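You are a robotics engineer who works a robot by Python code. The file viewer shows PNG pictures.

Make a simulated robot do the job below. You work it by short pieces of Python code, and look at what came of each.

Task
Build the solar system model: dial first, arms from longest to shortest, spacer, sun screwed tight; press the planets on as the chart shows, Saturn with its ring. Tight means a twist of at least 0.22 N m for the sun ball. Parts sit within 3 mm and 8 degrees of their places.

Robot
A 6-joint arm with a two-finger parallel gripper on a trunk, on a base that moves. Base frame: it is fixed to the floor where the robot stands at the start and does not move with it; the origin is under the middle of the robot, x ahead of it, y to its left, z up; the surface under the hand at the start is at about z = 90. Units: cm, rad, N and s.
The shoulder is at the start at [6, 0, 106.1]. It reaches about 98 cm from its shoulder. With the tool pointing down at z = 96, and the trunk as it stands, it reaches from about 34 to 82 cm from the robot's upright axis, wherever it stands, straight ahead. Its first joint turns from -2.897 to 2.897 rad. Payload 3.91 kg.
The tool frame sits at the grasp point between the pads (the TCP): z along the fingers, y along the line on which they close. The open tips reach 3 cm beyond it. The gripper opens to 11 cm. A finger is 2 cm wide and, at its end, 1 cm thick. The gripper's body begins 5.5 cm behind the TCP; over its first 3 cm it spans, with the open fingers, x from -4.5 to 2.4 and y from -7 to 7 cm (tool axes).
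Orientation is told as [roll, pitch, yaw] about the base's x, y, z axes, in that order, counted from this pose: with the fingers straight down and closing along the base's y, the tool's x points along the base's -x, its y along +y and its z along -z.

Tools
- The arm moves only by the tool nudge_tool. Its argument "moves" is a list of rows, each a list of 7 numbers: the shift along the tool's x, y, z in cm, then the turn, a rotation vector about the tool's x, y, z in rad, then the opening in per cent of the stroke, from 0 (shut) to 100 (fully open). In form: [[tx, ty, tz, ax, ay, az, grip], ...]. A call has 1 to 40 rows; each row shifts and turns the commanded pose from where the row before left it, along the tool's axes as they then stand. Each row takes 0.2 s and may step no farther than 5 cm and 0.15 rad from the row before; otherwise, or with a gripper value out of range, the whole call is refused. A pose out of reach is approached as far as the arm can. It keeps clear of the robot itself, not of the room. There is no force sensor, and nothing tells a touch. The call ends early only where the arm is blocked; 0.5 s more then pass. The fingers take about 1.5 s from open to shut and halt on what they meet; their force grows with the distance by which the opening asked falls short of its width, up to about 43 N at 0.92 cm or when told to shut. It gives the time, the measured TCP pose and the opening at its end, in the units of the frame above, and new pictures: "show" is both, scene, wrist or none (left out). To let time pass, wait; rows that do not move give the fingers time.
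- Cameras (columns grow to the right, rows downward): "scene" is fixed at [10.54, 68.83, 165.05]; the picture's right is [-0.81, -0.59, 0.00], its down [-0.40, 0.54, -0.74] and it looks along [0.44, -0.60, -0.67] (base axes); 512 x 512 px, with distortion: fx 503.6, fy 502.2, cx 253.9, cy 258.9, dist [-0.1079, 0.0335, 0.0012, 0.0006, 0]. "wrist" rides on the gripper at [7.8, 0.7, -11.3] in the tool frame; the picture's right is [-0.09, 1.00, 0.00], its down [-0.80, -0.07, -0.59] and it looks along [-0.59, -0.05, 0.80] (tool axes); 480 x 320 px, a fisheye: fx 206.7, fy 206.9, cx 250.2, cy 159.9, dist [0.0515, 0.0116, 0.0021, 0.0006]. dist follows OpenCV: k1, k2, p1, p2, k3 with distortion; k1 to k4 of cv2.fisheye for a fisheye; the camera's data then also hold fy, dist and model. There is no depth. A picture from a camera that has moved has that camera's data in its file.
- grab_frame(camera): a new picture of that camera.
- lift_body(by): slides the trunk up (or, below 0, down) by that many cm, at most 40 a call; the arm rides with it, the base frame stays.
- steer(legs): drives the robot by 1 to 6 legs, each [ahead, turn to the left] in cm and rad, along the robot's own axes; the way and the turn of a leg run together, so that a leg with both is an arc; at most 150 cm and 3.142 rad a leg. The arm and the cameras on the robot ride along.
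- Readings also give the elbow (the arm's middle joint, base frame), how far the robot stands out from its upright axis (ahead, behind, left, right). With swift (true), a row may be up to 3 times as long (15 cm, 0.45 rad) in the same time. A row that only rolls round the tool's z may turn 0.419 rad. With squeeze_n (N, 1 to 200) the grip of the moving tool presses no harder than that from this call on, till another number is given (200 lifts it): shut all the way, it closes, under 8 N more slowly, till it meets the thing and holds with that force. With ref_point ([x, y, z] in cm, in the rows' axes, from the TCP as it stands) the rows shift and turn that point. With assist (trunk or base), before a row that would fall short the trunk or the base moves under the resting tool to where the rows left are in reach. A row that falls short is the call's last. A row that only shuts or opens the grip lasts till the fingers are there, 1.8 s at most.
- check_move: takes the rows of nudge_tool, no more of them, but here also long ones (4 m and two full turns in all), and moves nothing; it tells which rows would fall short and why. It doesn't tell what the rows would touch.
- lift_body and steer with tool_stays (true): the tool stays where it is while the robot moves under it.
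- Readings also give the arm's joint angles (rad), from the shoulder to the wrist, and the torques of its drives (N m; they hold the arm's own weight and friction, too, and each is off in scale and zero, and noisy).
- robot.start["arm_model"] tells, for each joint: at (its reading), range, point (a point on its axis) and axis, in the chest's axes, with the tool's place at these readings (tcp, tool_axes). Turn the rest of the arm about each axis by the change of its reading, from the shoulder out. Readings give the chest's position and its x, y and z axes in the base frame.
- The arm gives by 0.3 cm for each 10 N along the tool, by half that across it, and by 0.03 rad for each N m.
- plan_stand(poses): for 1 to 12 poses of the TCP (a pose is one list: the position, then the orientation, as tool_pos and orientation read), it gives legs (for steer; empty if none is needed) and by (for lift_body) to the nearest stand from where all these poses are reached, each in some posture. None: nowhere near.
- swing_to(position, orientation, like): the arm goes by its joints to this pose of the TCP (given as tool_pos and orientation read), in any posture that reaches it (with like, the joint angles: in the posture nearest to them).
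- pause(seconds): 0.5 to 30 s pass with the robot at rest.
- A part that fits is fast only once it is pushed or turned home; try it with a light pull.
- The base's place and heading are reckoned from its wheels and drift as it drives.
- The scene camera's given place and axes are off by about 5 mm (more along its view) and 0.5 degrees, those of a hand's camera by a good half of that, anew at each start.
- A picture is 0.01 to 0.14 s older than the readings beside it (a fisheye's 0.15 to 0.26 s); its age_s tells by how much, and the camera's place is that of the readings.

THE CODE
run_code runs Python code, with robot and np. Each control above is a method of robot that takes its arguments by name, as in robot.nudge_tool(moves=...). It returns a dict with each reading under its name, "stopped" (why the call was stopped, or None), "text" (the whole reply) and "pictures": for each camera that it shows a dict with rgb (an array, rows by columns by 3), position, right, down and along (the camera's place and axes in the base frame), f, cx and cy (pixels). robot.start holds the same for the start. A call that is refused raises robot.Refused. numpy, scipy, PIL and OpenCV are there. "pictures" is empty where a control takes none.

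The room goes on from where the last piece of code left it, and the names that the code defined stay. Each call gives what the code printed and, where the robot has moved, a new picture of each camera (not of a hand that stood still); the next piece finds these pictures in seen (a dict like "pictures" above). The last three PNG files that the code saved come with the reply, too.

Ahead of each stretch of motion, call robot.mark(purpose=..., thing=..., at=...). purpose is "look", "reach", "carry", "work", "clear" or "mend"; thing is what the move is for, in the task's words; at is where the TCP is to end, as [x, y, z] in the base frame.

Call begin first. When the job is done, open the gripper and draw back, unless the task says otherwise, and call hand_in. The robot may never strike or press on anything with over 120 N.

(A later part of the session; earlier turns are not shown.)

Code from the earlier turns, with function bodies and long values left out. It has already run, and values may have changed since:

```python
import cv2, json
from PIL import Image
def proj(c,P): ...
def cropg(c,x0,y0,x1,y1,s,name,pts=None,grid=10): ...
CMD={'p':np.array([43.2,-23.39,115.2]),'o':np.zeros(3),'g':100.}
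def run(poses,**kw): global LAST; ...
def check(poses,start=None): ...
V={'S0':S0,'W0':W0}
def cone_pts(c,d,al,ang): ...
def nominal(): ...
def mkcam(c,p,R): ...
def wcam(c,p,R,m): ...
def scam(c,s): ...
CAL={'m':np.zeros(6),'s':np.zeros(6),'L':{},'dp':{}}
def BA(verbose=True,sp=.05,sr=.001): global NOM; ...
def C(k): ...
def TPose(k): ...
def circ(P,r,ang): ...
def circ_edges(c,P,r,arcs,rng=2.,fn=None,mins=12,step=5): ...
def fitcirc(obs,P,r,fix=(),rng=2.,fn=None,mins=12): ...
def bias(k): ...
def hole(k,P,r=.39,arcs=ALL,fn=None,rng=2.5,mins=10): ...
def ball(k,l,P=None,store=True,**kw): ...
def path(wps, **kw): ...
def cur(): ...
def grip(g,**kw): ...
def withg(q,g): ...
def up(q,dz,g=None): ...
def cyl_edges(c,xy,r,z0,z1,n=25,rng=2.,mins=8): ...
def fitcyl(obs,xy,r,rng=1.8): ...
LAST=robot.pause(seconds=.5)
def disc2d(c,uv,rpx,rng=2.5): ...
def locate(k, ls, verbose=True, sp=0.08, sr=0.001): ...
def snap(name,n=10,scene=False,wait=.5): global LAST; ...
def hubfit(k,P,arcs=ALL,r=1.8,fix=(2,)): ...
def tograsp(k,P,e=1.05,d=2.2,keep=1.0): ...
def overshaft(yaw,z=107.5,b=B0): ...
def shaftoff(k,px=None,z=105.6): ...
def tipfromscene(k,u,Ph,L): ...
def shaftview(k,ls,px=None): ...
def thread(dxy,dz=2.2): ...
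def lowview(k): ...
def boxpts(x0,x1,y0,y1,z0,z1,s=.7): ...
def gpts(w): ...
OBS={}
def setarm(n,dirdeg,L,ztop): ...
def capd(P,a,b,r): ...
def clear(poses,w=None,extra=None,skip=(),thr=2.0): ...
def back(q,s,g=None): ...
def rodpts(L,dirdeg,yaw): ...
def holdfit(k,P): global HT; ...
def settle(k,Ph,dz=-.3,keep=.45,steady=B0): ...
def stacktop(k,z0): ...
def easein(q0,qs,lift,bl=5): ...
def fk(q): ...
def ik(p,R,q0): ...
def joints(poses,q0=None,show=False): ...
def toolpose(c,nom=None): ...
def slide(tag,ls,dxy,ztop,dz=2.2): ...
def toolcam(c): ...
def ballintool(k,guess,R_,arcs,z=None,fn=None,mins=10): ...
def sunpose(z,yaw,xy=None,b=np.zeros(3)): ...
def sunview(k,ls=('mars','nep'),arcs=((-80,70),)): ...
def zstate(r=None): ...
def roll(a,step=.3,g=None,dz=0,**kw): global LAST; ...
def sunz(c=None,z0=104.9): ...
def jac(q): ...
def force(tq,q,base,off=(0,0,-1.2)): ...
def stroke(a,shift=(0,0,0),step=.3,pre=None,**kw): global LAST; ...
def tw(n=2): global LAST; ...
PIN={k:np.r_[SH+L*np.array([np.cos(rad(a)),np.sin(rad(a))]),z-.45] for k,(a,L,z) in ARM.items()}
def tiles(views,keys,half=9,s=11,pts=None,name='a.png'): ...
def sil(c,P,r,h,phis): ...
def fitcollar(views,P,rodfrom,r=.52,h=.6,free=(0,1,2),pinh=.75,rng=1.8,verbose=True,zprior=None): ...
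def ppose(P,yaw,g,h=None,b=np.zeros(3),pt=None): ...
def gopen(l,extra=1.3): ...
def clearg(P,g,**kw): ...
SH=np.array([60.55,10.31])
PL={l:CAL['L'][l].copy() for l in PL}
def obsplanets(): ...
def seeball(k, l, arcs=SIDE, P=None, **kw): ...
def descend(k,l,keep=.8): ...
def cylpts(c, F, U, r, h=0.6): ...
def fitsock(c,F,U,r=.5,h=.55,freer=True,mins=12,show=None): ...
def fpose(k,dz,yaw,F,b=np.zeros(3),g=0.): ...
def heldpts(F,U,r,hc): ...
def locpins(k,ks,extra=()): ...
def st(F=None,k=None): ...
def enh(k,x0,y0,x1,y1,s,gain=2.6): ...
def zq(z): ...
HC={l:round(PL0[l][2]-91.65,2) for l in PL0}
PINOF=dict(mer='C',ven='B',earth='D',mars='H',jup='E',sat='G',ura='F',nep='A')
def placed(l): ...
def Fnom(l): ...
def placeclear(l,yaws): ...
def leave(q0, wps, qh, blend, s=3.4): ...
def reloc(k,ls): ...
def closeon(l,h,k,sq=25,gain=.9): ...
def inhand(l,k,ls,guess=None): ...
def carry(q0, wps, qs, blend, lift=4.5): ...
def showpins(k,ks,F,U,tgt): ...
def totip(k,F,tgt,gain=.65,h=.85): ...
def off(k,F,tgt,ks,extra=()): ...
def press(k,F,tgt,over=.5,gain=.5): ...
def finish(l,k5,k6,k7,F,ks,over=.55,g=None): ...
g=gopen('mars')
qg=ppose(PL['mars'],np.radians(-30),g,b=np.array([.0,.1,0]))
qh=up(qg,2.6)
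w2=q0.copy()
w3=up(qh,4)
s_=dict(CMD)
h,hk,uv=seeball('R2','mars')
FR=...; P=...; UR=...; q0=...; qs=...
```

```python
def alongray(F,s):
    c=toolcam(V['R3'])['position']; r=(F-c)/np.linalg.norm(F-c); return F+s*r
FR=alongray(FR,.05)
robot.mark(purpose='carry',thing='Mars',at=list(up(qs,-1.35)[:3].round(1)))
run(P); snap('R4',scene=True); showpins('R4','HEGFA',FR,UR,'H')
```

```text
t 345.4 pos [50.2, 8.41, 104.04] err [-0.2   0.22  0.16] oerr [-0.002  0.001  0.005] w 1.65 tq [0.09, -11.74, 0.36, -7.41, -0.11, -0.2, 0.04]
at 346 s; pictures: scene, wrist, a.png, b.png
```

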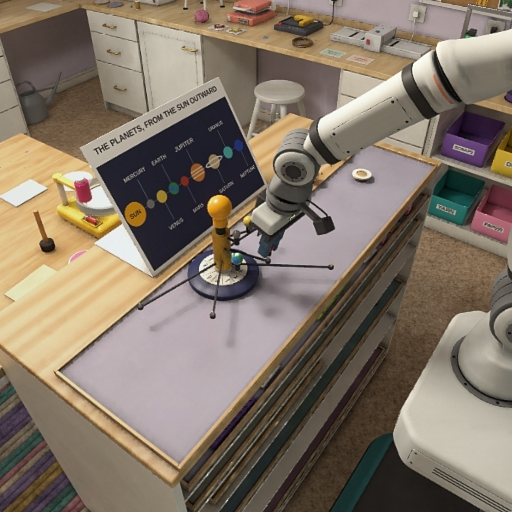

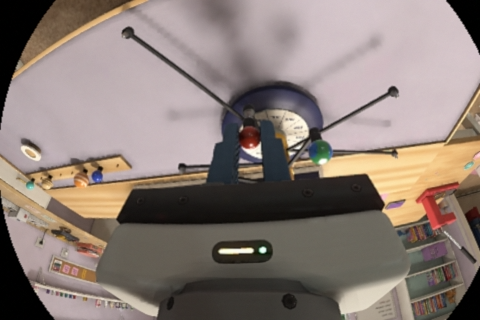

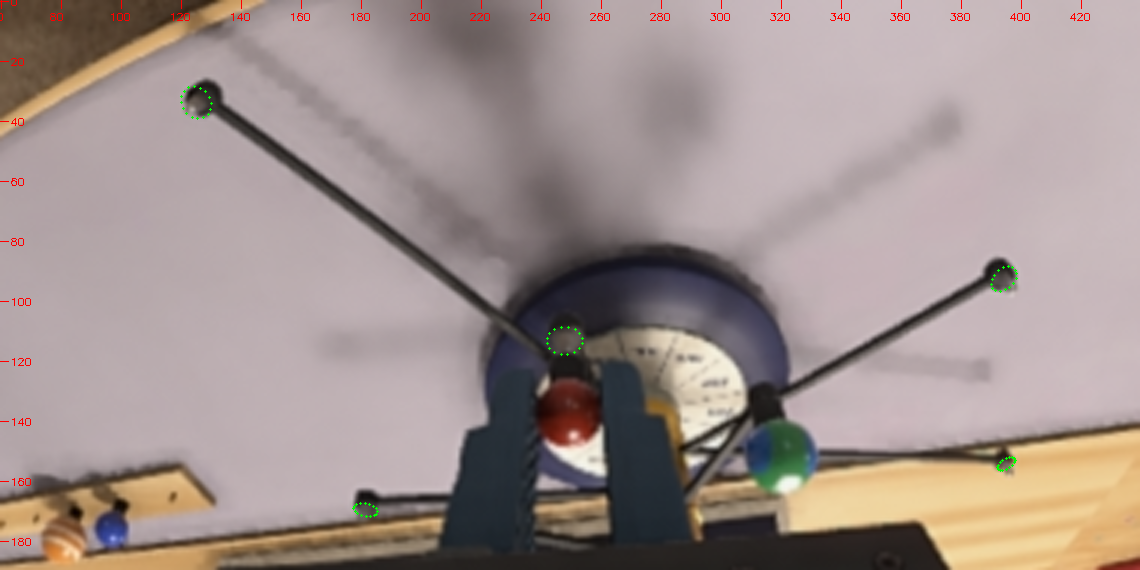

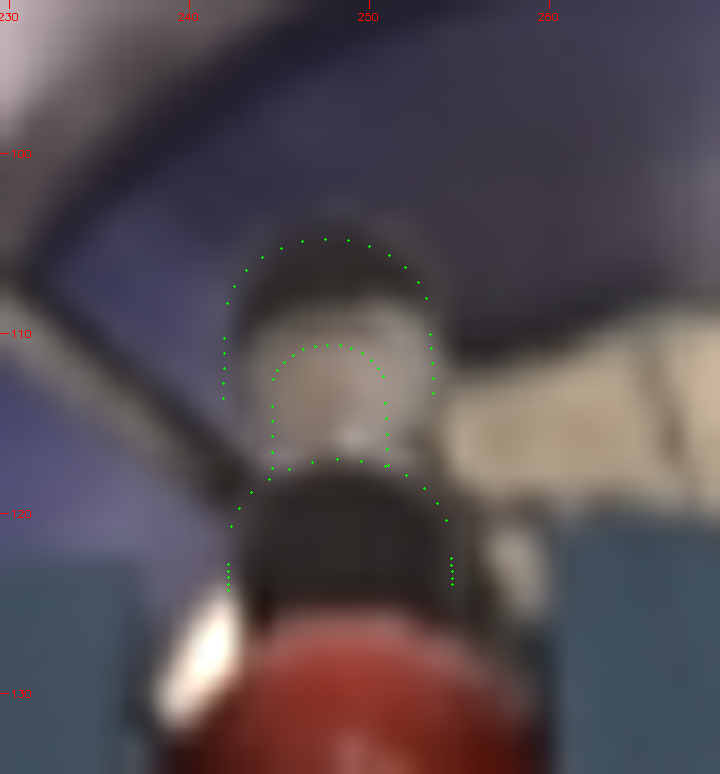

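```python
d=off('R4',FR,'H','AGEF'); x=fitcollar(['R4'],PIN['H'],SH,free=(0,1)); print((x[:3]-PIN['H']).round(2))
TQ0=np.array(LAST['joint torques'])
if np.linalg.norm(d[:2])<.3:
    robot.mark(purpose='work',thing='Mars',at=list(up(qs,-1.4)[:3].round(1)))
    totip('R4',FR,'H',gain=.6); snap('R5'); d=off('R5',FR,'H','AGEF'); showpins('R5','HEGFA',FR,UR,'H'); st(FR,'H')
    if np.linalg.norm(d[:2])<.11: qz=finish('mars','R5','R6','R7',FR,'AGEF')
```

```text
A [0.   0.14]; G [ 0.01 -0.02]; E [-0.19  0.09]; F [ 0.08 -0.03]; 
R4 dp [-0.03 -0.01  0.1 ] res [-0.1 -0.1 -0.1  0.1  0.2  0.2  0.  -0.2] true-cmd [-0.24  0.2   0.19] [-0.005  0.002  0.008]
foot-pin [-0.13  0.04  1.4 ]
R4 1 [-0.  0.]; 
[ 0.94 -0.43  0.  ]
t 346.8 pos [50.37, 8.51, 103.4] err [-0.11  0.34 -0.02] oerr [-0.002  0.001  0.005] w 1.65 tq [0.22, -12.34, 0.41, -7.09, -0.11, -0.26, 0.03]
A [-0.04  0.22]; G [-0.01  0.1 ]; E [-0.18  0.16]; F [0.06 0.07]; 
R5 dp [ 0.01 -0.11  0.08] res [-0.1 -0.  -0.1  0.1  0.2  0.1  0.1 -0.2] true-cmd [-0.1   0.2   0.09] [-0.004  0.002  0.008]
foot-pin [0.08 0.01 0.84]
   meas-cmd [-0.12  0.25  0.02] foot-pin [0.07 0.07 0.77] force [-0.2 -0.2  0.4] w 1.65
t 348.7 pos [50.31, 8.41, 102.53] err [-0.13  0.24  0.41] oerr [-0.001 -0.003  0.005] w 1.65 tq [0.17, -9.6, 0.42, -4.58, 0.21, 0.07, -0.05]
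   meas-cmd [-0.12  0.23  0.39] foot-pin [ 0.04  0.04 -0.16] force [ 0.2  0.6 -7.7] w 1.65
A [-0.02  0.15]; G [-0.04 -0.07]; E [-0.25  0.11]; F [-0.1  -0.15]; 
R6 dp [-0.01 -0.01  0.14] res [-0.1 -0.1 -0.1 -0.   0.2  0.1  0.1 -0. ] true-cmd [-0.16  0.19  0.52] [-0.002 -0.002  0.008]
foot-pin [-0.    0.01 -0.02]
   meas-cmd [-0.11  0.2   0.39] foot-pin [ 0.05  0.02 -0.16] force [-0.1  0.3 -7.2] w 1.65
t 349.8 pos [50.32, 8.4, 102.54] err [-0.12  0.23  0.05] oerr [ 0.    -0.001  0.005] w 1.65 tq [0.76, -12.47, 0.33, -5.99, -0.08, 0.32, 0.0]
t 350.6 pos [50.26, 8.29, 102.42] err [-0.18  0.12 -0.07] oerr [ 0.    -0.001  0.004] w 3.03 tq [-0.36, -12.21, 0.38, -7.33, -0.15, -0.1, 0.08]
at 351 s; pictures: scene, wrist, b.png, a.png
```

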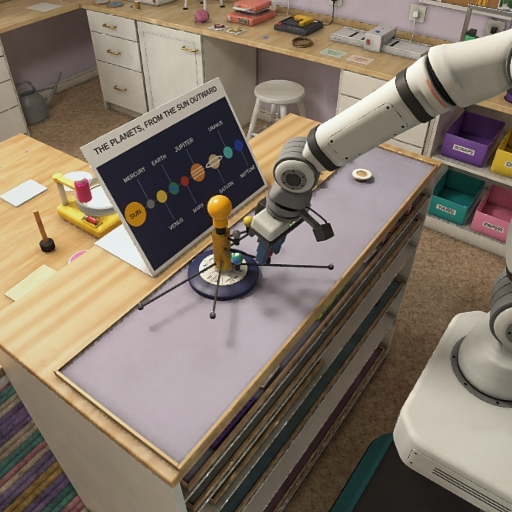

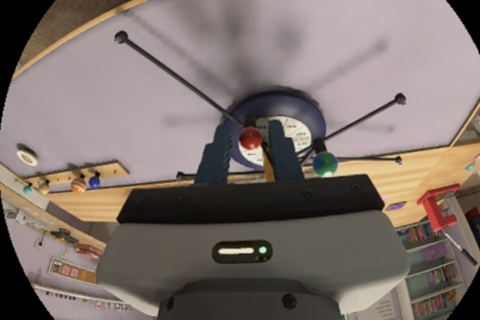

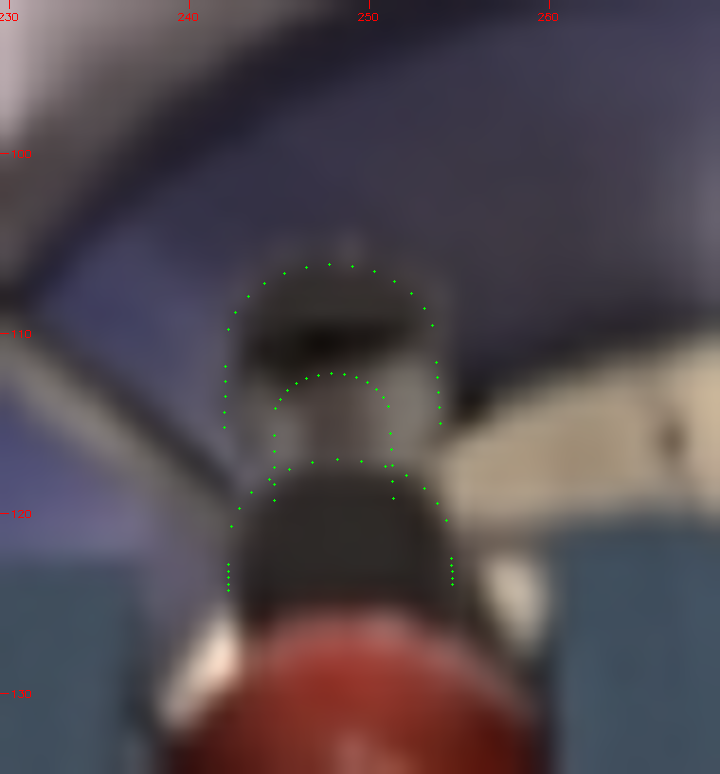

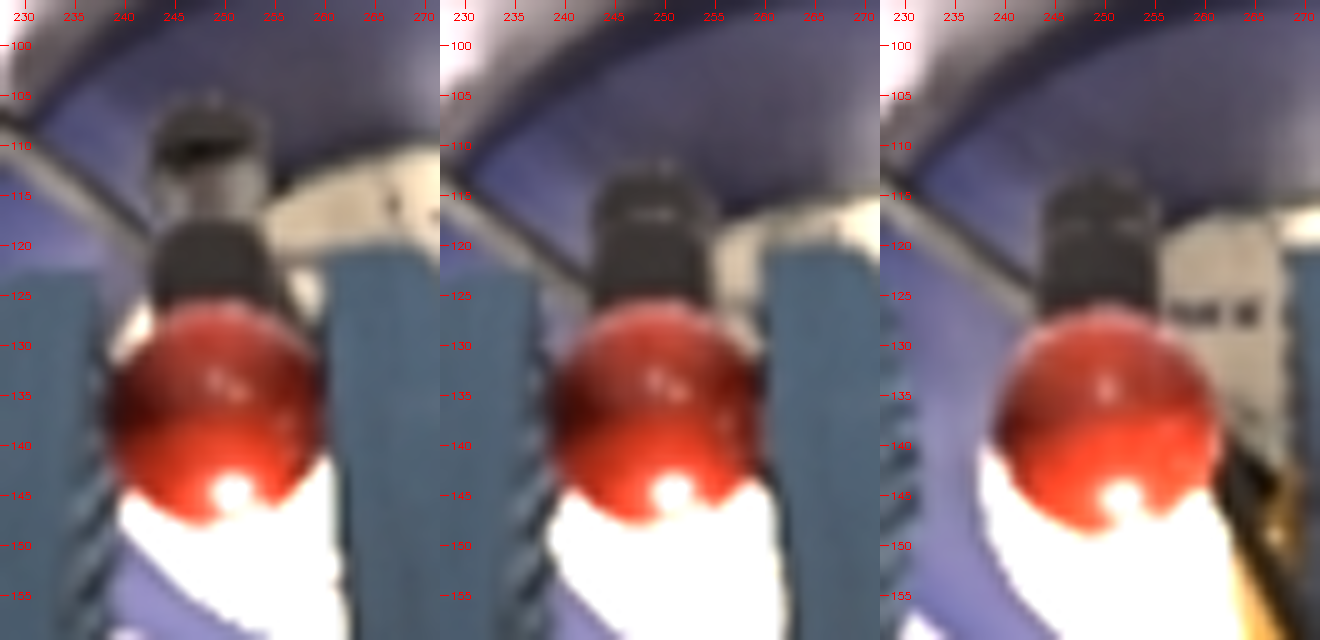

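```python
placeclear('jup',[-45,-30,-15,0,30])
g=gopen('jup'); qg=ppose(PL['jup'],np.radians(-45),g,b=np.array([.0,.15,0])); qh=up(qg,2.9); q0=cur()
w2=q0.copy(); w2[:3]=[51,-3,107.3]; w2[5]=np.radians(-14); w2[6]=g; w3=up(qh,3.5); w3[:2]+=[-1.,2]
P=leave(q0,[w2,w3],qh,[6,4]); print(P[:,[0,1,2,5]].round(1)); clear(P,thr=2.3); Q=joints(P); check(P)
s_=dict(CMD); CMD.update(p=qh[:3],o=qh[3:6],g=g); clear([qg],thr=2); CMD.update(s_)
```

```text
-45 rows 1 {('body', 'sun'): (1.13, 0)}
-30 rows 1 {('finger', 'ven'): (2.02, 0)}
-15 rows 1 {('finger', 'ven'): (1.63, 0)}
0 rows 1 {('finger', 'ven'): (1.9, 0)}
30 rows 1 {}
[[ 50.3   8.2 103.   -0.1]
 [ 50.    8.2 104.1  -0.1]
 [ 49.6   8.2 105.8  -0.1]
 [ 49.2   8.1 107.3  -0.1]
 [ 49.7   4.4 107.7  -0.1]
 [ 50.4   0.4 107.5  -0.2]
 [ 51.5  -3.4 107.   -0.3]
 [ 52.8  -7.2 106.5  -0.3]
 [ 54.4 -10.8 105.8  -0.4]
 [ 56.  -14.5 105.   -0.5]
 [ 57.5 -18.1 104.3  -0.6]
 [ 59.1 -21.8 103.6  -0.7]
 [ 60.7 -25.4 102.8  -0.7]
 [ 62.1 -28.4 100.8  -0.8]
 [ 62.5 -29.3  99.5  -0.8]
 [ 62.5 -29.3  99.2  -0.8]
 [ 62.5 -29.3  99.   -0.8]]
rows 17 {('finger', 'jup'): (1.16, 16), ('finger', 'rodH'): (1.37, 0), ('finger', 'pinH'): (0.9, 0), ('finger', 'mars'): (0.51, 0)}
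end [ 0.45  0.61  0.    1.57 -0.13  0.72  0.42] max step [0.1  0.08 0.   0.1  0.02 0.04 0.05] min [-0.22  0.07  0.    1.56 -0.14  0.57  0.27] max [ 0.45  0.61  0.    2.16 -0.08  0.75  0.43] err 0.0
every row is in reach
rows 1 {('finger', 'nep'): (1.47, 0), ('finger', 'jup'): (0.54, 0), ('finger', 'rack'): (1.88, 0)}
at 351 s; pictures: scene, wrist
```

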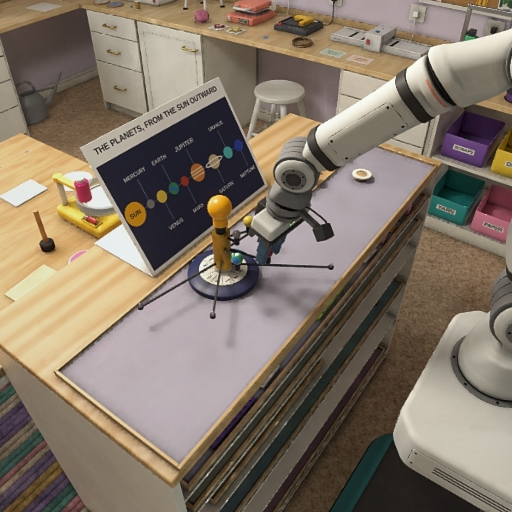

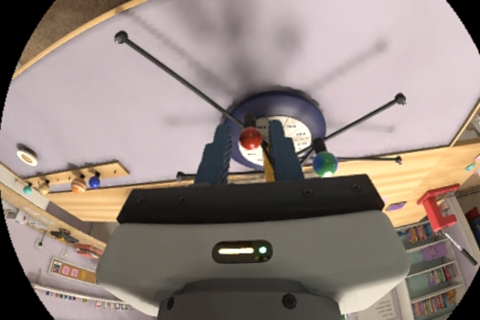

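```python
robot.mark(purpose='reach',thing='Jupiter',at=list(qg[:3].round(1)))
run(P); snap('J1',scene=True)
reloc('J1',['jup','nep']); h,hk,uv=seeball('J1','jup')
cropg(V['J1'],100,0,400,190,4,'a.png',proj(C('J1'),[PL[l] for l in PL]));
```

```text
t 354.8 pos [62.43, -29.04, 99.08] err [-0.06  0.24  0.06] oerr [ 0.002 -0.002  0.006] w 4.71 tq [-0.47, -21.22, 0.41, -7.35, -0.14, -0.28, 0.06]
J1 jup [248.52 114.61] d [ 0.99 -0.66] r 1.66 57 0.19
J1 nep [289.08  74.83] d [ 0.86 -0.11] r 1.154 59 0.13
J1 dp [-0.09 -0.03  0.11] res [ 0.   0.1 -0.  -0.1] true-cmd [-0.13  0.28  0.15] [ 0.    -0.002  0.007]
J1 jup [248.55 115.28] d [0.02 0.52] r 1.627 35 0.19
in tool: seen [ 0.56 -0.01  5.01] map [ 0.62 -0.01  5.  ]
at 355 s; pictures: scene, wrist, a.png
```

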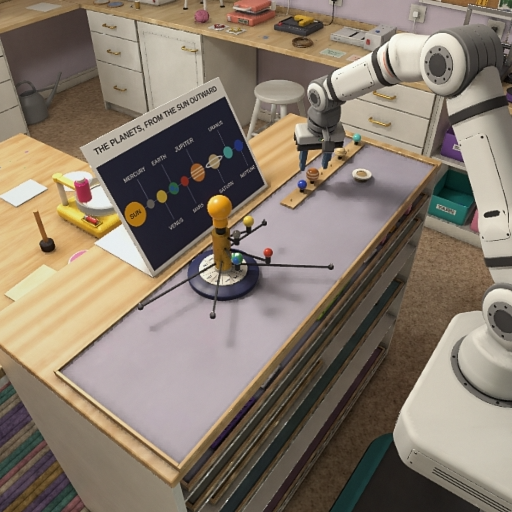

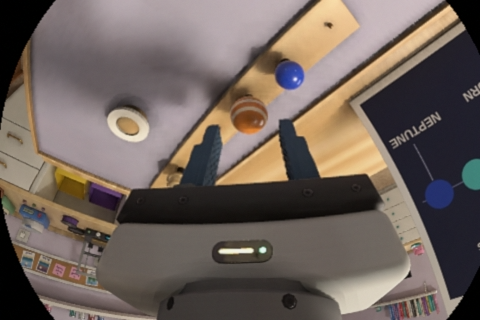

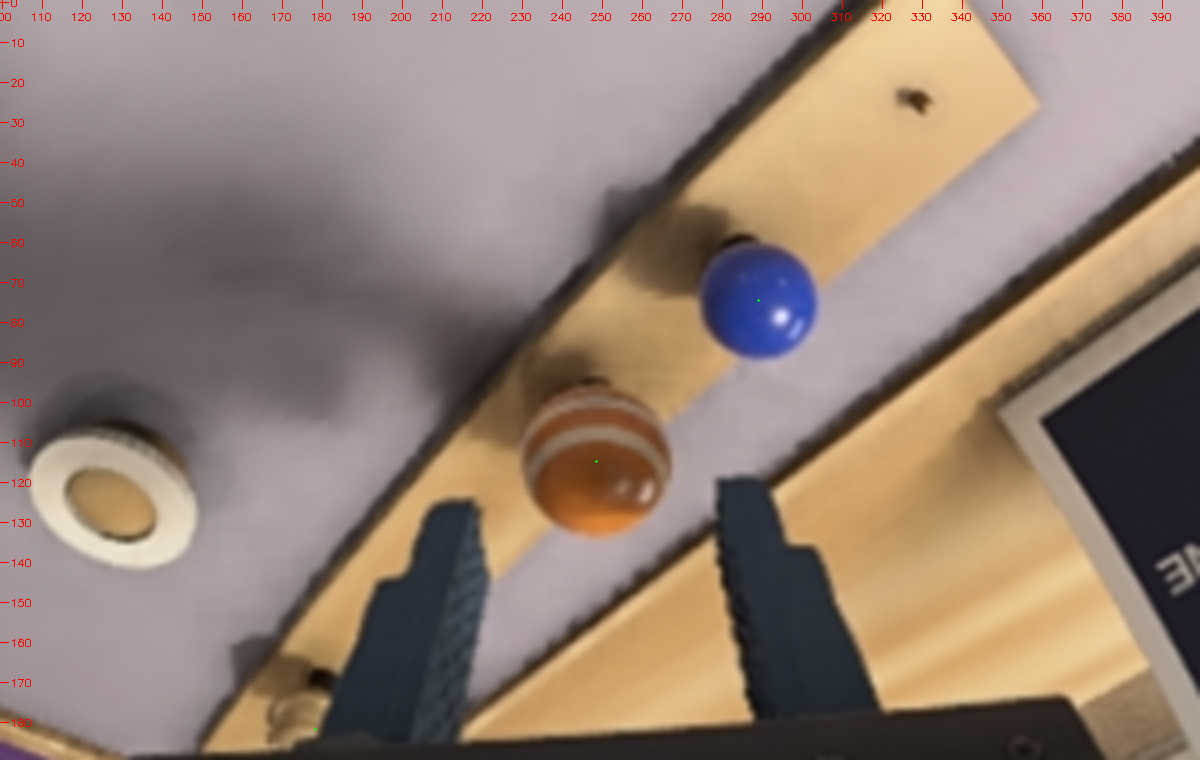

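```python
descend('J1','jup',keep=.5); snap('J2'); reloc('J2',['jup','nep']); h,hk,uv=seeball('J2','jup')
if abs(h[1])<.2 and abs(h[0])<.3 and abs(h[2]-2)<.3:
    closeon('jup',h,'J3',gain=.7); FJ,UJ,HJ=inhand('jup','J3',['nep'])
    OBS.pop('jup',None); PL.pop('jup',None)
    yw=np.radians(25); qs=fpose('E',1.35,yw,FJ,np.array([-.08,.1,.1])); q0=cur()
    mid=qs.copy(); mid[:3]=[58.6,-10,105.8]; mid[5]=np.radians(10)
    P=carry(q0,[mid],qs,[5],lift=6.5); print(P[:,[0,1,2,5]].round(1)); clear(P,w=3.4,extra=heldpts(FJ,UJ,1.7,2.54),thr=2.2); Q=joints(P); check(P)
```

```text
J1 jup [248.55 115.28] d [0.02 0.52] r 1.627 35 0.19
in tool: seen [ 0.56 -0.01  5.01] map [ 0.62 -0.01  5.  ]
shift [ 0.07 -0.05 -2.98]
t 356.6 pos [62.63, -29.26, 96.18] err [0.07 0.08 0.14] oerr [ 0.    -0.002  0.006] w 4.71 tq [-0.25, -21.43, 0.2, -7.82, -0.03, -0.09, 0.06]
J2 jup [248.14 136.67] d [ 0.39 -0.27] r 1.669 55 0.2
J2 nep [295.13  93.54] d [0.11 0.73] r 1.165 59 0.13
J2 dp [-0.1   0.06  0.12] res [ 0.1  0.2 -0.1 -0.2] true-cmd [-0.06  0.29  0.23] [-0.    -0.002  0.007]
J2 jup [248.14 137.02] d [-0.08  0.12] r 1.669 35 0.11
in tool: seen [-0.02 -0.08  2.16] map [-0.01 -0.08  2.16]
t 358.3 pos [62.59, -29.28, 96.14] err [0.07 0.1  0.1 ] oerr [ 0.    -0.002  0.006] w 3.2 tq [0.36, -21.6, 0.4, -7.56, 0.03, -0.07, 0.0]
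uv [249.25 136.86] n 21 res 0.09 by radius [0.01 0.01 2.11]
J3 nep [296.1   93.91] d [0.29 0.19] r 1.165 59 0.12
J3 dp [-0.14  0.05  0.2 ] res [ 0.   0.2 -0.  -0.2] true-cmd [-0.1   0.31  0.25] [-0.    -0.001  0.007]
foot [ 0.64 -0.02  4.63] moved [0.04 0.03] r 0.5 n 16 res 0.12
ball map [-0.05  0.    2.19] seen [-0.03  0.    2.18] foot map [0.61 0.   4.64] tilt deg 0.7
[[ 62.5 -29.4  96.4  -0.8]
 [ 62.5 -29.4  97.3  -0.8]
 [ 62.5 -29.4  98.6  -0.8]
 [ 62.4 -28.7 102.   -0.8]
 [ 61.8 -26.  103.1  -0.6]
 [ 61.3 -23.3 103.6  -0.5]
 [ 60.8 -20.7 104.   -0.4]
 [ 60.2 -18.  104.5  -0.2]
 [ 59.7 -15.3 104.9  -0.1]
 [ 59.1 -12.6 105.3   0. ]
 [ 58.6  -9.6 105.7   0.2]
 [ 58.2  -6.3 105.8   0.3]
 [ 58.   -3.  105.6   0.4]
 [ 58.3  -2.6 104.5   0.4]
 [ 58.4  -2.5 104.    0.4]
 [ 58.6  -2.5 103.8   0.4]
 [ 58.6  -2.5 103.7   0.4]]
rows 17 {('finger', 'nep'): (1.72, 0), ('finger', 'rack'): (1.73, 0), ('held', 'rack'): (0.2, 0), ('held', 'rodE'): (1.3, 16), ('held', 'pinE'): (0.5, 16), ('held', 'table'): (1.05, 0)}
end [ 0.1   0.32  0.    1.9   0.2   0.71 -0.68] max step [0.06 0.05 0.   0.06 0.04 0.06 0.13] min [ 0.1   0.29  0.    1.55 -0.14  0.66 -0.68] max [0.45 0.65 0.   1.9  0.2  0.78 0.43] err 0.0
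every row is in reach
at 359 s; pictures: scene, wrist, a.png
```

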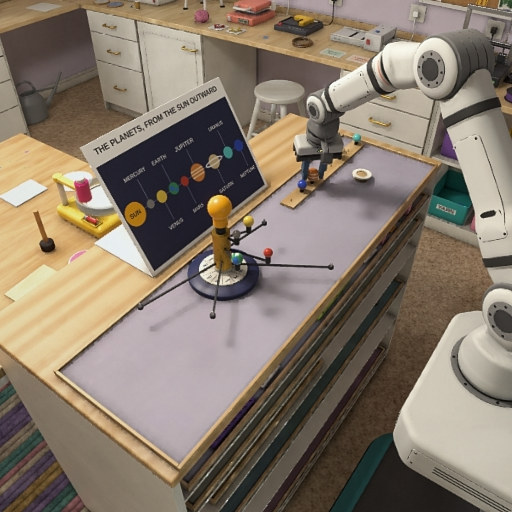

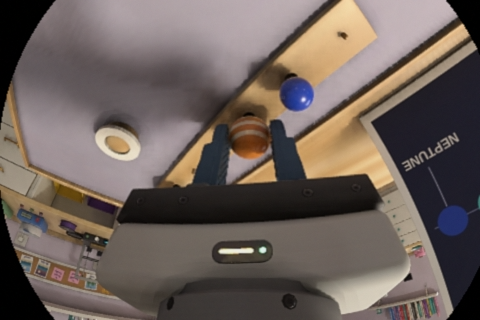

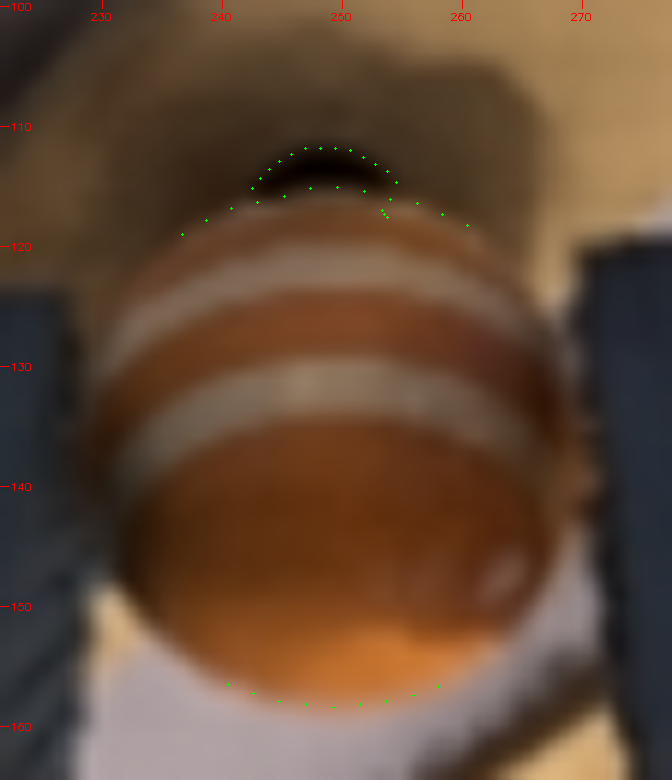

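```python
FJ=alongray(FJ,-.07)
robot.mark(purpose='carry',thing='Jupiter',at=list(up(qs,-1.35)[:3].round(1)))
run(P); snap('J4',scene=True); showpins('J4','EGFA',FJ,UJ,'E')
```

```text
t 362.7 pos [58.48, -2.29, 103.88] err [-0.07  0.18  0.19] oerr [ 0.006 -0.003 -0.001] w 3.2 tq [0.12, -15.86, 0.47, -7.82, 0.27, -0.02, -0.01]
at 363 s; pictures: scene, wrist, a.png, b.png
```

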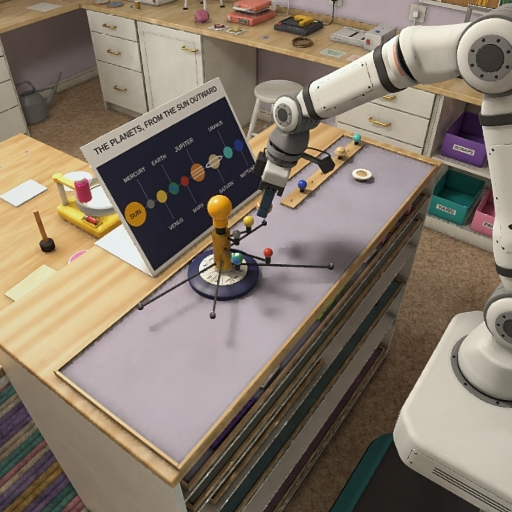

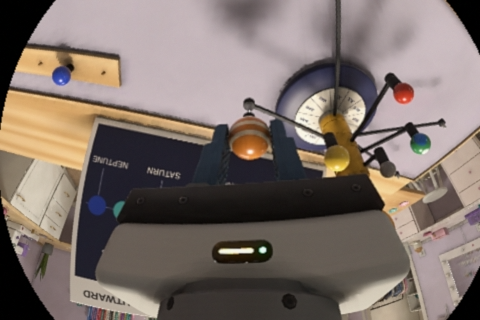

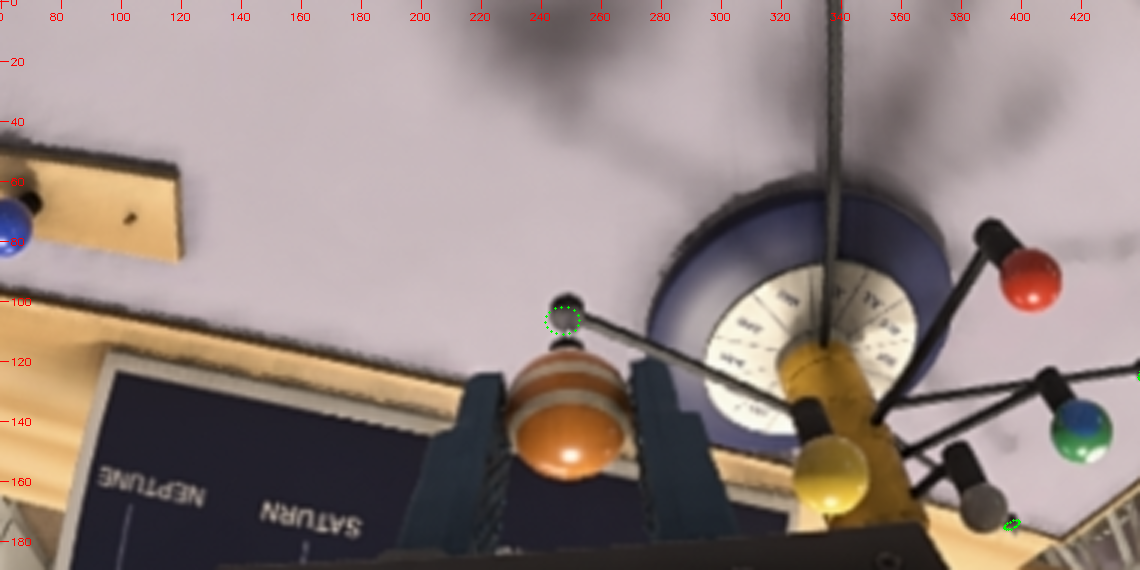

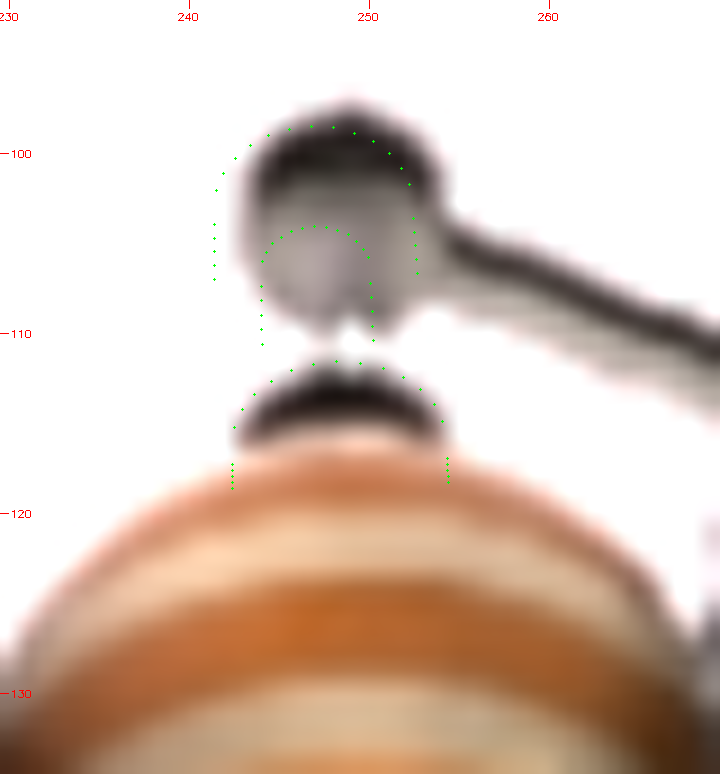

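```python
for l in('mer','ven','earth','mars'): CAL['L'][l]=PIN[PINOF[l]]+[0,0,HC[l]]
d=off('J4',FJ,'E','E',('mars','earth','nep','mer'))
TQ0=np.array(LAST['joint torques'])
if np.linalg.norm(d[:2])<.3:
    robot.mark(purpose='work',thing='Jupiter',at=list(up(qs,-1.4)[:3].round(1)))
    totip('J4',FJ,'E',gain=.6); snap('J5'); d=off('J5',FJ,'E','E',('mars','earth','nep')); showpins('J5','EGFA',FJ,UJ,'E'); st(FJ,'E')
```

```text
E [-0.12  0.12]; 
J4 mars [402.99  92.84] d [1.58 0.97] r 0.867 60 0.1
J4 earth [419.95 143.27] d [1.15 0.69] r 1.066 53 0.08
J4 nep [61.03 75.48] d [0.94 0.13] r 1.148 60 0.06
J4 mer [387.31 169.06] d [0.93 0.44] r 0.766 55 0.07
J4 dp [ 0.03 -0.14 -0.02] res [-0.1  0.8 -0.1 -0.3 -0.1 -0.2 -0.  -0.4  0.2 -0. ] true-cmd [-0.04  0.04  0.11] [ 0.003 -0.001  0.   ]
foot-pin [-0.01 -0.06  1.42]
t 364.0 pos [58.42, -2.3, 103.25] err [-0.14  0.13  0.07] oerr [ 0.006 -0.003 -0.001] w 3.2 tq [-0.18, -16.11, 0.5, -7.5, 0.24, -0.19, -0.02]
E [-0.1   0.03]; 
J5 mars [405.01  97.14] d [0.83 0.67] r 0.872 58 0.08
J5 earth [421.49 147.84] d [0.63 0.6 ] r 1.068 54 0.11
J5 nep [57.63 78.53] d [0.38 0.29] r 1.153 60 0.1
J5 dp [ 0.02 -0.05 -0.03] res [ 0.   0.9 -0.  -0.3 -0.  -0.3 -0.  -0.4] true-cmd [-0.12  0.13  0.04] [ 0.003 -0.001  0.   ]
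foot-pin [-0.08  0.07  0.83]
   meas-cmd [-0.15  0.14  0.06] foot-pin [-0.12  0.09  0.85] force [ 0.2  0.2 -0.3] w 3.2
at 365 s; pictures: scene, wrist, a.png, b.png
```

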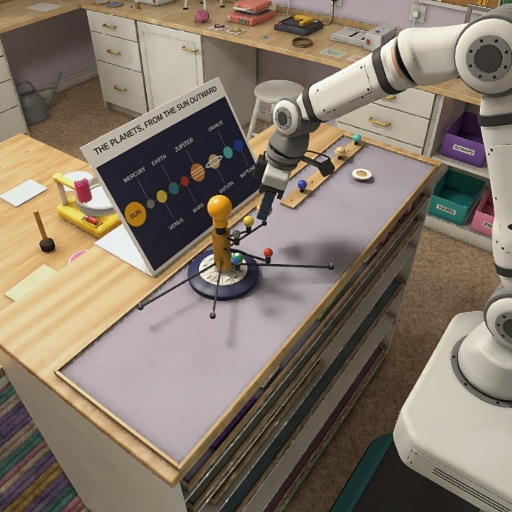

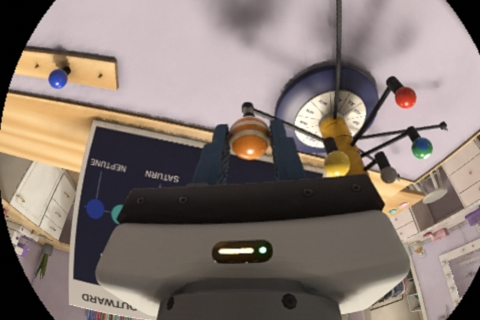

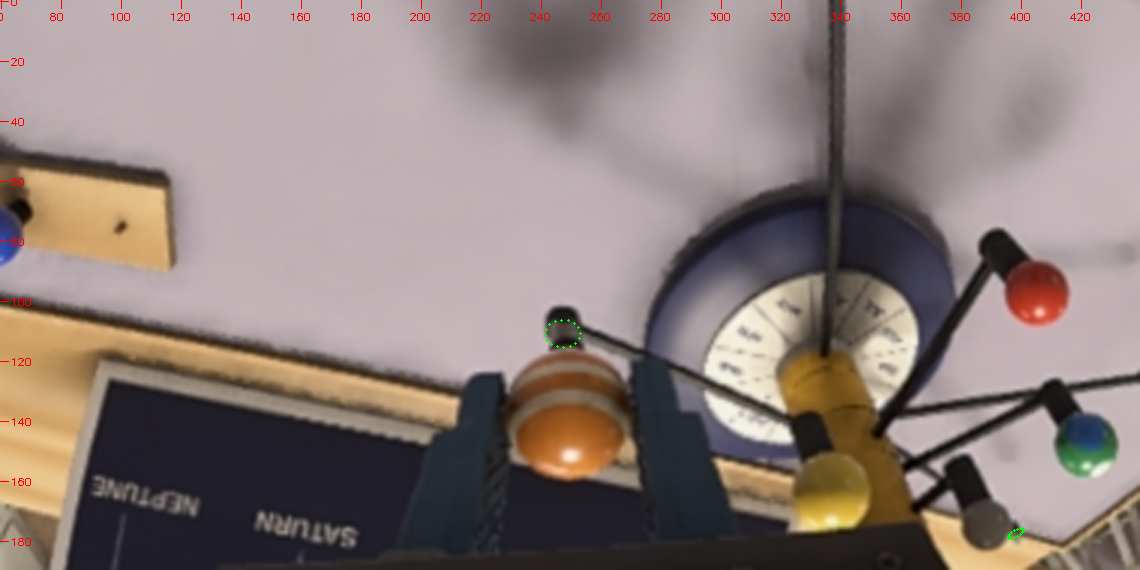

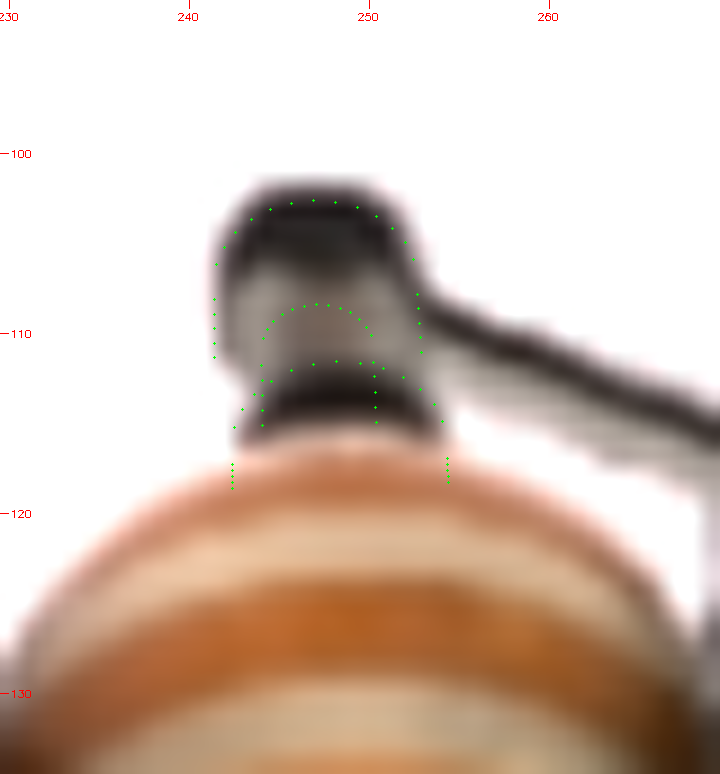

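```python
def offown(k,F,tgt,dz=.09):
    CAL['dp'][k]=np.r_[0,0,dz,0,0,0.]; x=fitcollar([k],PIN[tgt],SH,r=.52,free=(0,1),verbose=False); CAL['dp'][k][:2]=PIN[tgt][:2]-x[:2]
    p,R=TPose(k); d=p+R@F-PIN[tgt]; print('own: dp',CAL['dp'][k][:3].round(2),'foot-pin',d.round(2),'bias',bias(k)[0].round(2)); return d
d=offown('J5',FJ,'E')
if np.linalg.norm(d[:2])<.13:
    qz=press('J5',FJ,'E',over=.55,gain=.7); snap('J6'); st(FJ,'E'); d=off('J6',FJ,'E','',('mars','earth','nep'))
    Image.fromarray(np.hstack([enh(k,228,92,272,135,12,1.6) for k in('J5','J6')])).save('a.png')
```

```text
own: dp [ 0.04 -0.05  0.09] foot-pin [-0.06  0.07  0.95] bias [-0.1   0.13  0.15]
t 366.1 pos [58.43, -2.29, 102.32] err [-0.17  0.19  0.48] oerr [ 0.002 -0.001 -0.002] w 3.2 tq [-0.94, -12.8, 0.47, -5.71, 0.18, -0.39, 0.06]
   meas-cmd [-0.13  0.17  0.41] foot-pin [-0.04  0.05 -0.14] force [ 2.9  1.2 -7.7] w 3.2
   meas-cmd [-0.11  0.17  0.42] foot-pin [-0.01  0.04 -0.13] force [ 2.3  1.5 -7. ] w 3.2

J6 mars [412.62 105.2 ] d [0.71 1.05] r 0.869 58 0.09
J6 earth [427.16 155.86] d [0.42 0.67] r 1.063 51 0.09
J6 nep [53.58 82.07] d [0.37 0.2 ] r 1.154 60 0.09
J6 dp [-0.01 -0.08 -0.04] res [ 0.  -0.1 -0.   0.1  0.   0. ] true-cmd [-0.13  0.1   0.37] [-0.001 -0.002  0.002]
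foot-pin [-0.03 -0.02 -0.18]
at 367 s; pictures: scene, wrist, a.png
```

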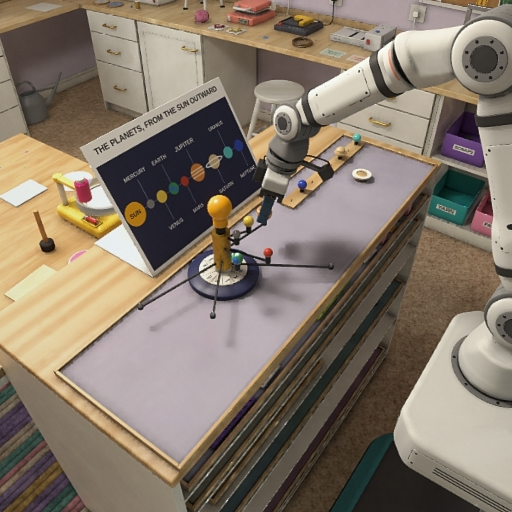

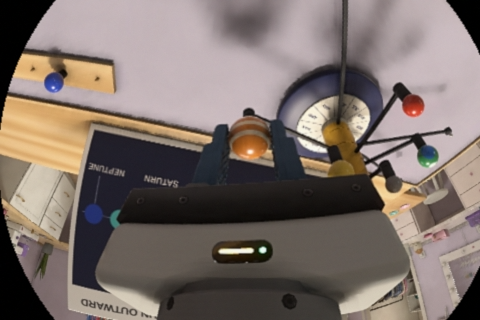

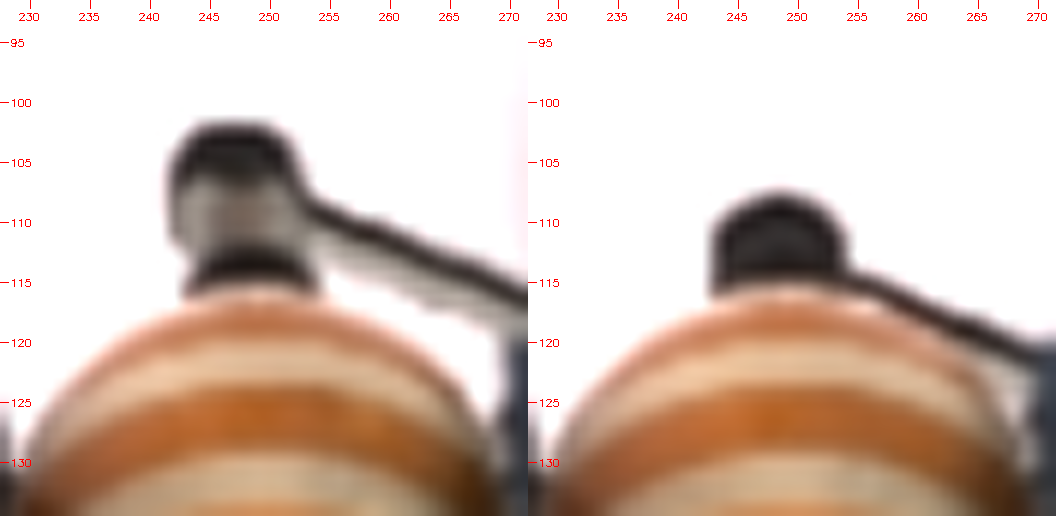

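```python
run([up(qz,-.36),up(qz,-.22)]); robot.mark(purpose='clear',thing='Jupiter',at=list(back(qz,6)[:3].round(1)))
grip(gopen('jup')); snap('J7',scene=True); placed('jup')
Image.fromarray(np.hstack([enh(k,224,92,276,162,9,1.6) for k in('J6','J7')])).save('a.png')
ims=[]
for k in('V1','V2','V3'):
    u=proj(C(k),PL['sat'])[0]; ims.append(cropg(V[k],u[0]-30,u[1]-32,u[0]+30,u[1]+28,8,None,None))
Image.fromarray(np.hstack(ims)).save('b.png')
ims=[]
for k,hw in(('R1',15),('R2',15),('SM4',10),('SJ7',10)):
    u=proj(C(k),PL['sat'])[0]; ims.append(cv2.resize(cropg(V[k],u[0]-hw,u[1]-hw,u[0]+hw,u[1]+hw,12,None,None),(360,360)))
Image.fromarray(np.hstack(ims)).save('c.png')
```

```text
t 367.2 pos [58.44, -2.29, 102.33] err [-0.16  0.19  0.16] oerr [ 0.    -0.002  0.001] w 3.2 tq [-0.15, -16.38, 0.21, -7.39, 0.02, -0.03, 0.1]
t 368.0 pos [58.51, -2.37, 102.17] err [-0.09  0.11  0.  ] oerr [-0.002 -0.002  0.001] w 4.74 tq [-0.07, -16.5, 0.29, -7.34, 0.06, -0.16, 0.07]
at 369 s; pictures: scene, wrist, a.png, b.png, c.png
```

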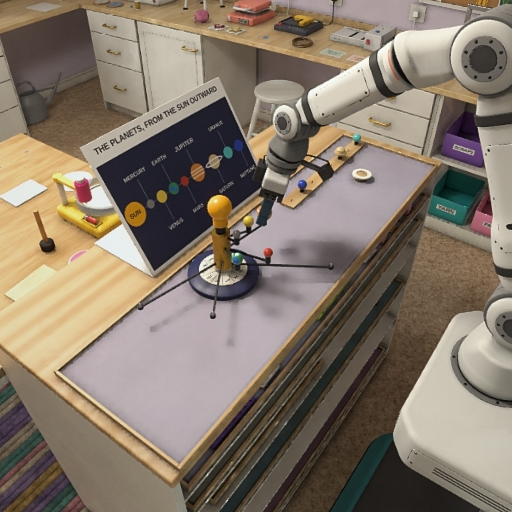

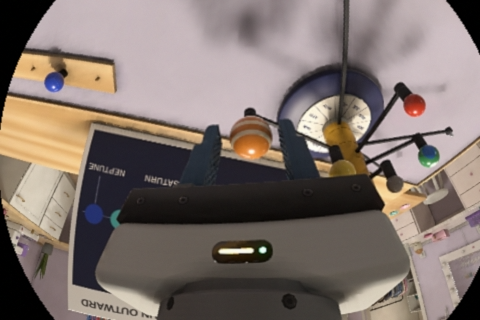

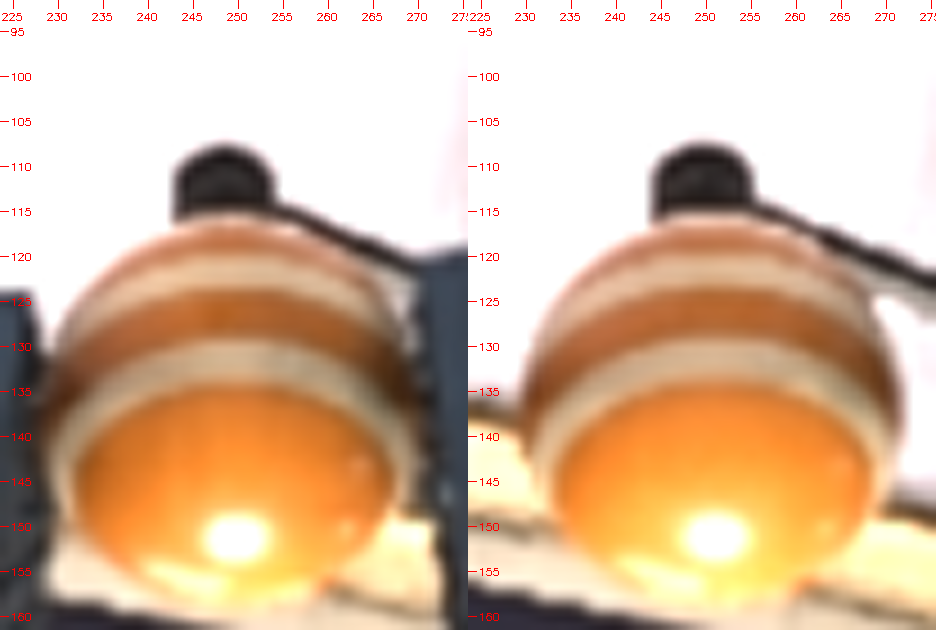

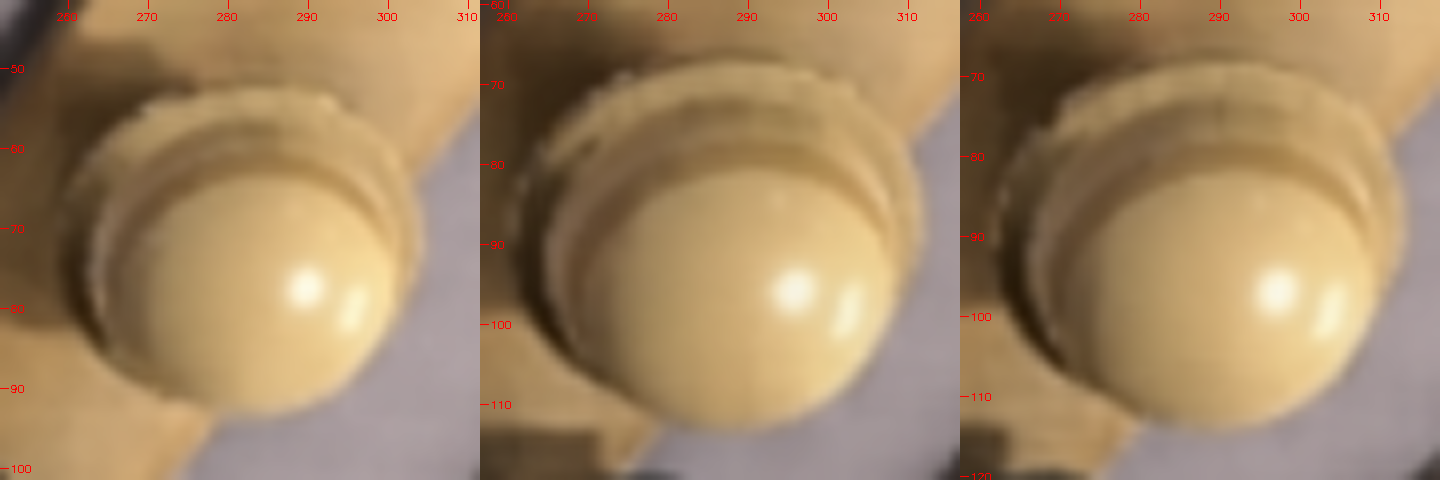

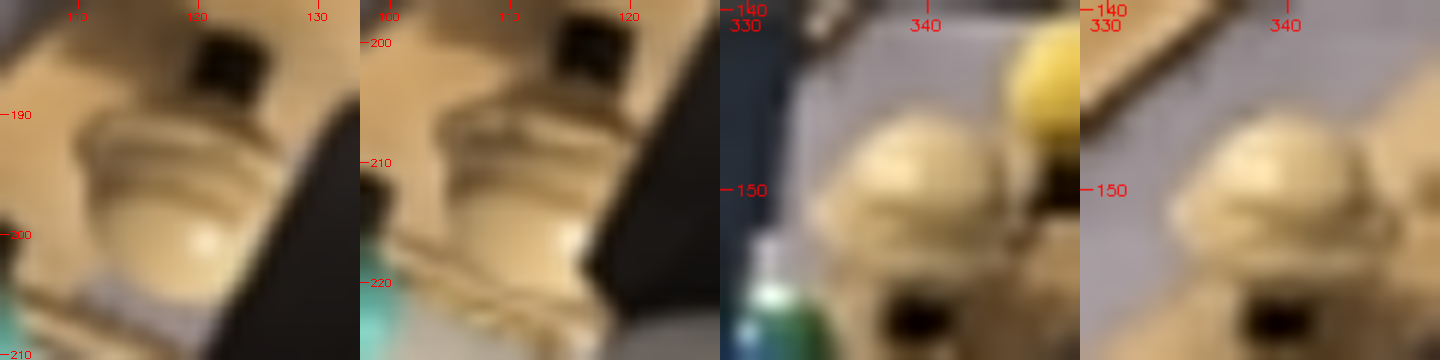

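```python
S=PL['sat']; a=np.linspace(0,2*np.pi,48,endpoint=False)
x,E,res=fitcirc([(C('V1'),((-40,230),)),(C('V2'),((-30,230),)),(C('V3'),((-30,230),))],S-[0,0,.3],1.65,fix=(0,1),mins=8); print('flange',x.round(2),res,[len(e) for e in E],'below centre',S[2]-x[2])
for k in('V1','V2','V3'): ball(k,'sat',store=False,arcs=((30,110),))
ims=[]
for k,hw in(('V1',30),('V2',30),('R1',15),('SJ7',10)):
    c=C(k); u=proj(c,S)[0]; ims.append(cv2.resize(cropg(V[k],u[0]-hw,u[1]-hw,u[0]+hw,u[1]+hw,round(360/2/hw),None,proj(c,circ(x[:3],x[3],a)),grid=0),(360,360)))
Image.fromarray(np.hstack(ims)).save('a.png')
RG=np.array([54.0,-40.0,92.38]); vs=['E1x','E2x','E3x','J1','J2','M1','M4','R1']
xo,E,res=fitcirc([(C(k),((0,360),)) for k in vs],RG,2.5,rng=3,fn=lambda I:I.mean(-1)); print('outer',xo.round(2),res,[len(e) for e in E])
xi,E,res=fitcirc([(C(k),((0,360),)) for k in vs],xo[:3],1.45,rng=2,fn=lambda I:-I.mean(-1)); print('inner',xi.round(2),res,[len(e) for e in E])
ims=[]
for k,hw in(('E1x',36),('E3x',40),('J2',30),('R2',24),('M4',30),('SJ7',12)):
    c=C(k); u=proj(c,xo[:3])[0]; ims.append(cv2.resize(cropg(V[k],u[0]-hw,u[1]-hw,u[0]+hw,u[1]+hw,round(440/2/hw),None,proj(c,np.vstack([circ(xo[:3],xo[3],a),circ(xi[:3],xi[3],a)])),grid=0),(440,440)))
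Image.fromarray(np.vstack([np.hstack(ims[:3]),np.hstack(ims[3:])])).save('b.png')
```

```text
flange [ 62.92 -44.51  93.68   1.69] 0.22 [52, 42, 40] below centre 0.1998479217464535
V1 sat [282.72  75.61] d [0.38 0.73] r 1.326 13 0.06
V2 sat [286.52  90.87] d [-0.75 -1.2 ] r 1.465 14 0.13
V3 sat [288.03  92.08] d [-0.71 -1.02] r 1.448 14 0.1
outer [ 53.91 -39.89  92.5    2.49] 0.42 [61, 64, 63, 68, 67, 45, 45, 64]
inner [ 53.91 -39.87  92.52   1.43] 0.35 [72, 72, 72, 72, 72, 72, 72, 72]
at 369 s; pictures: a.png, b.png
```

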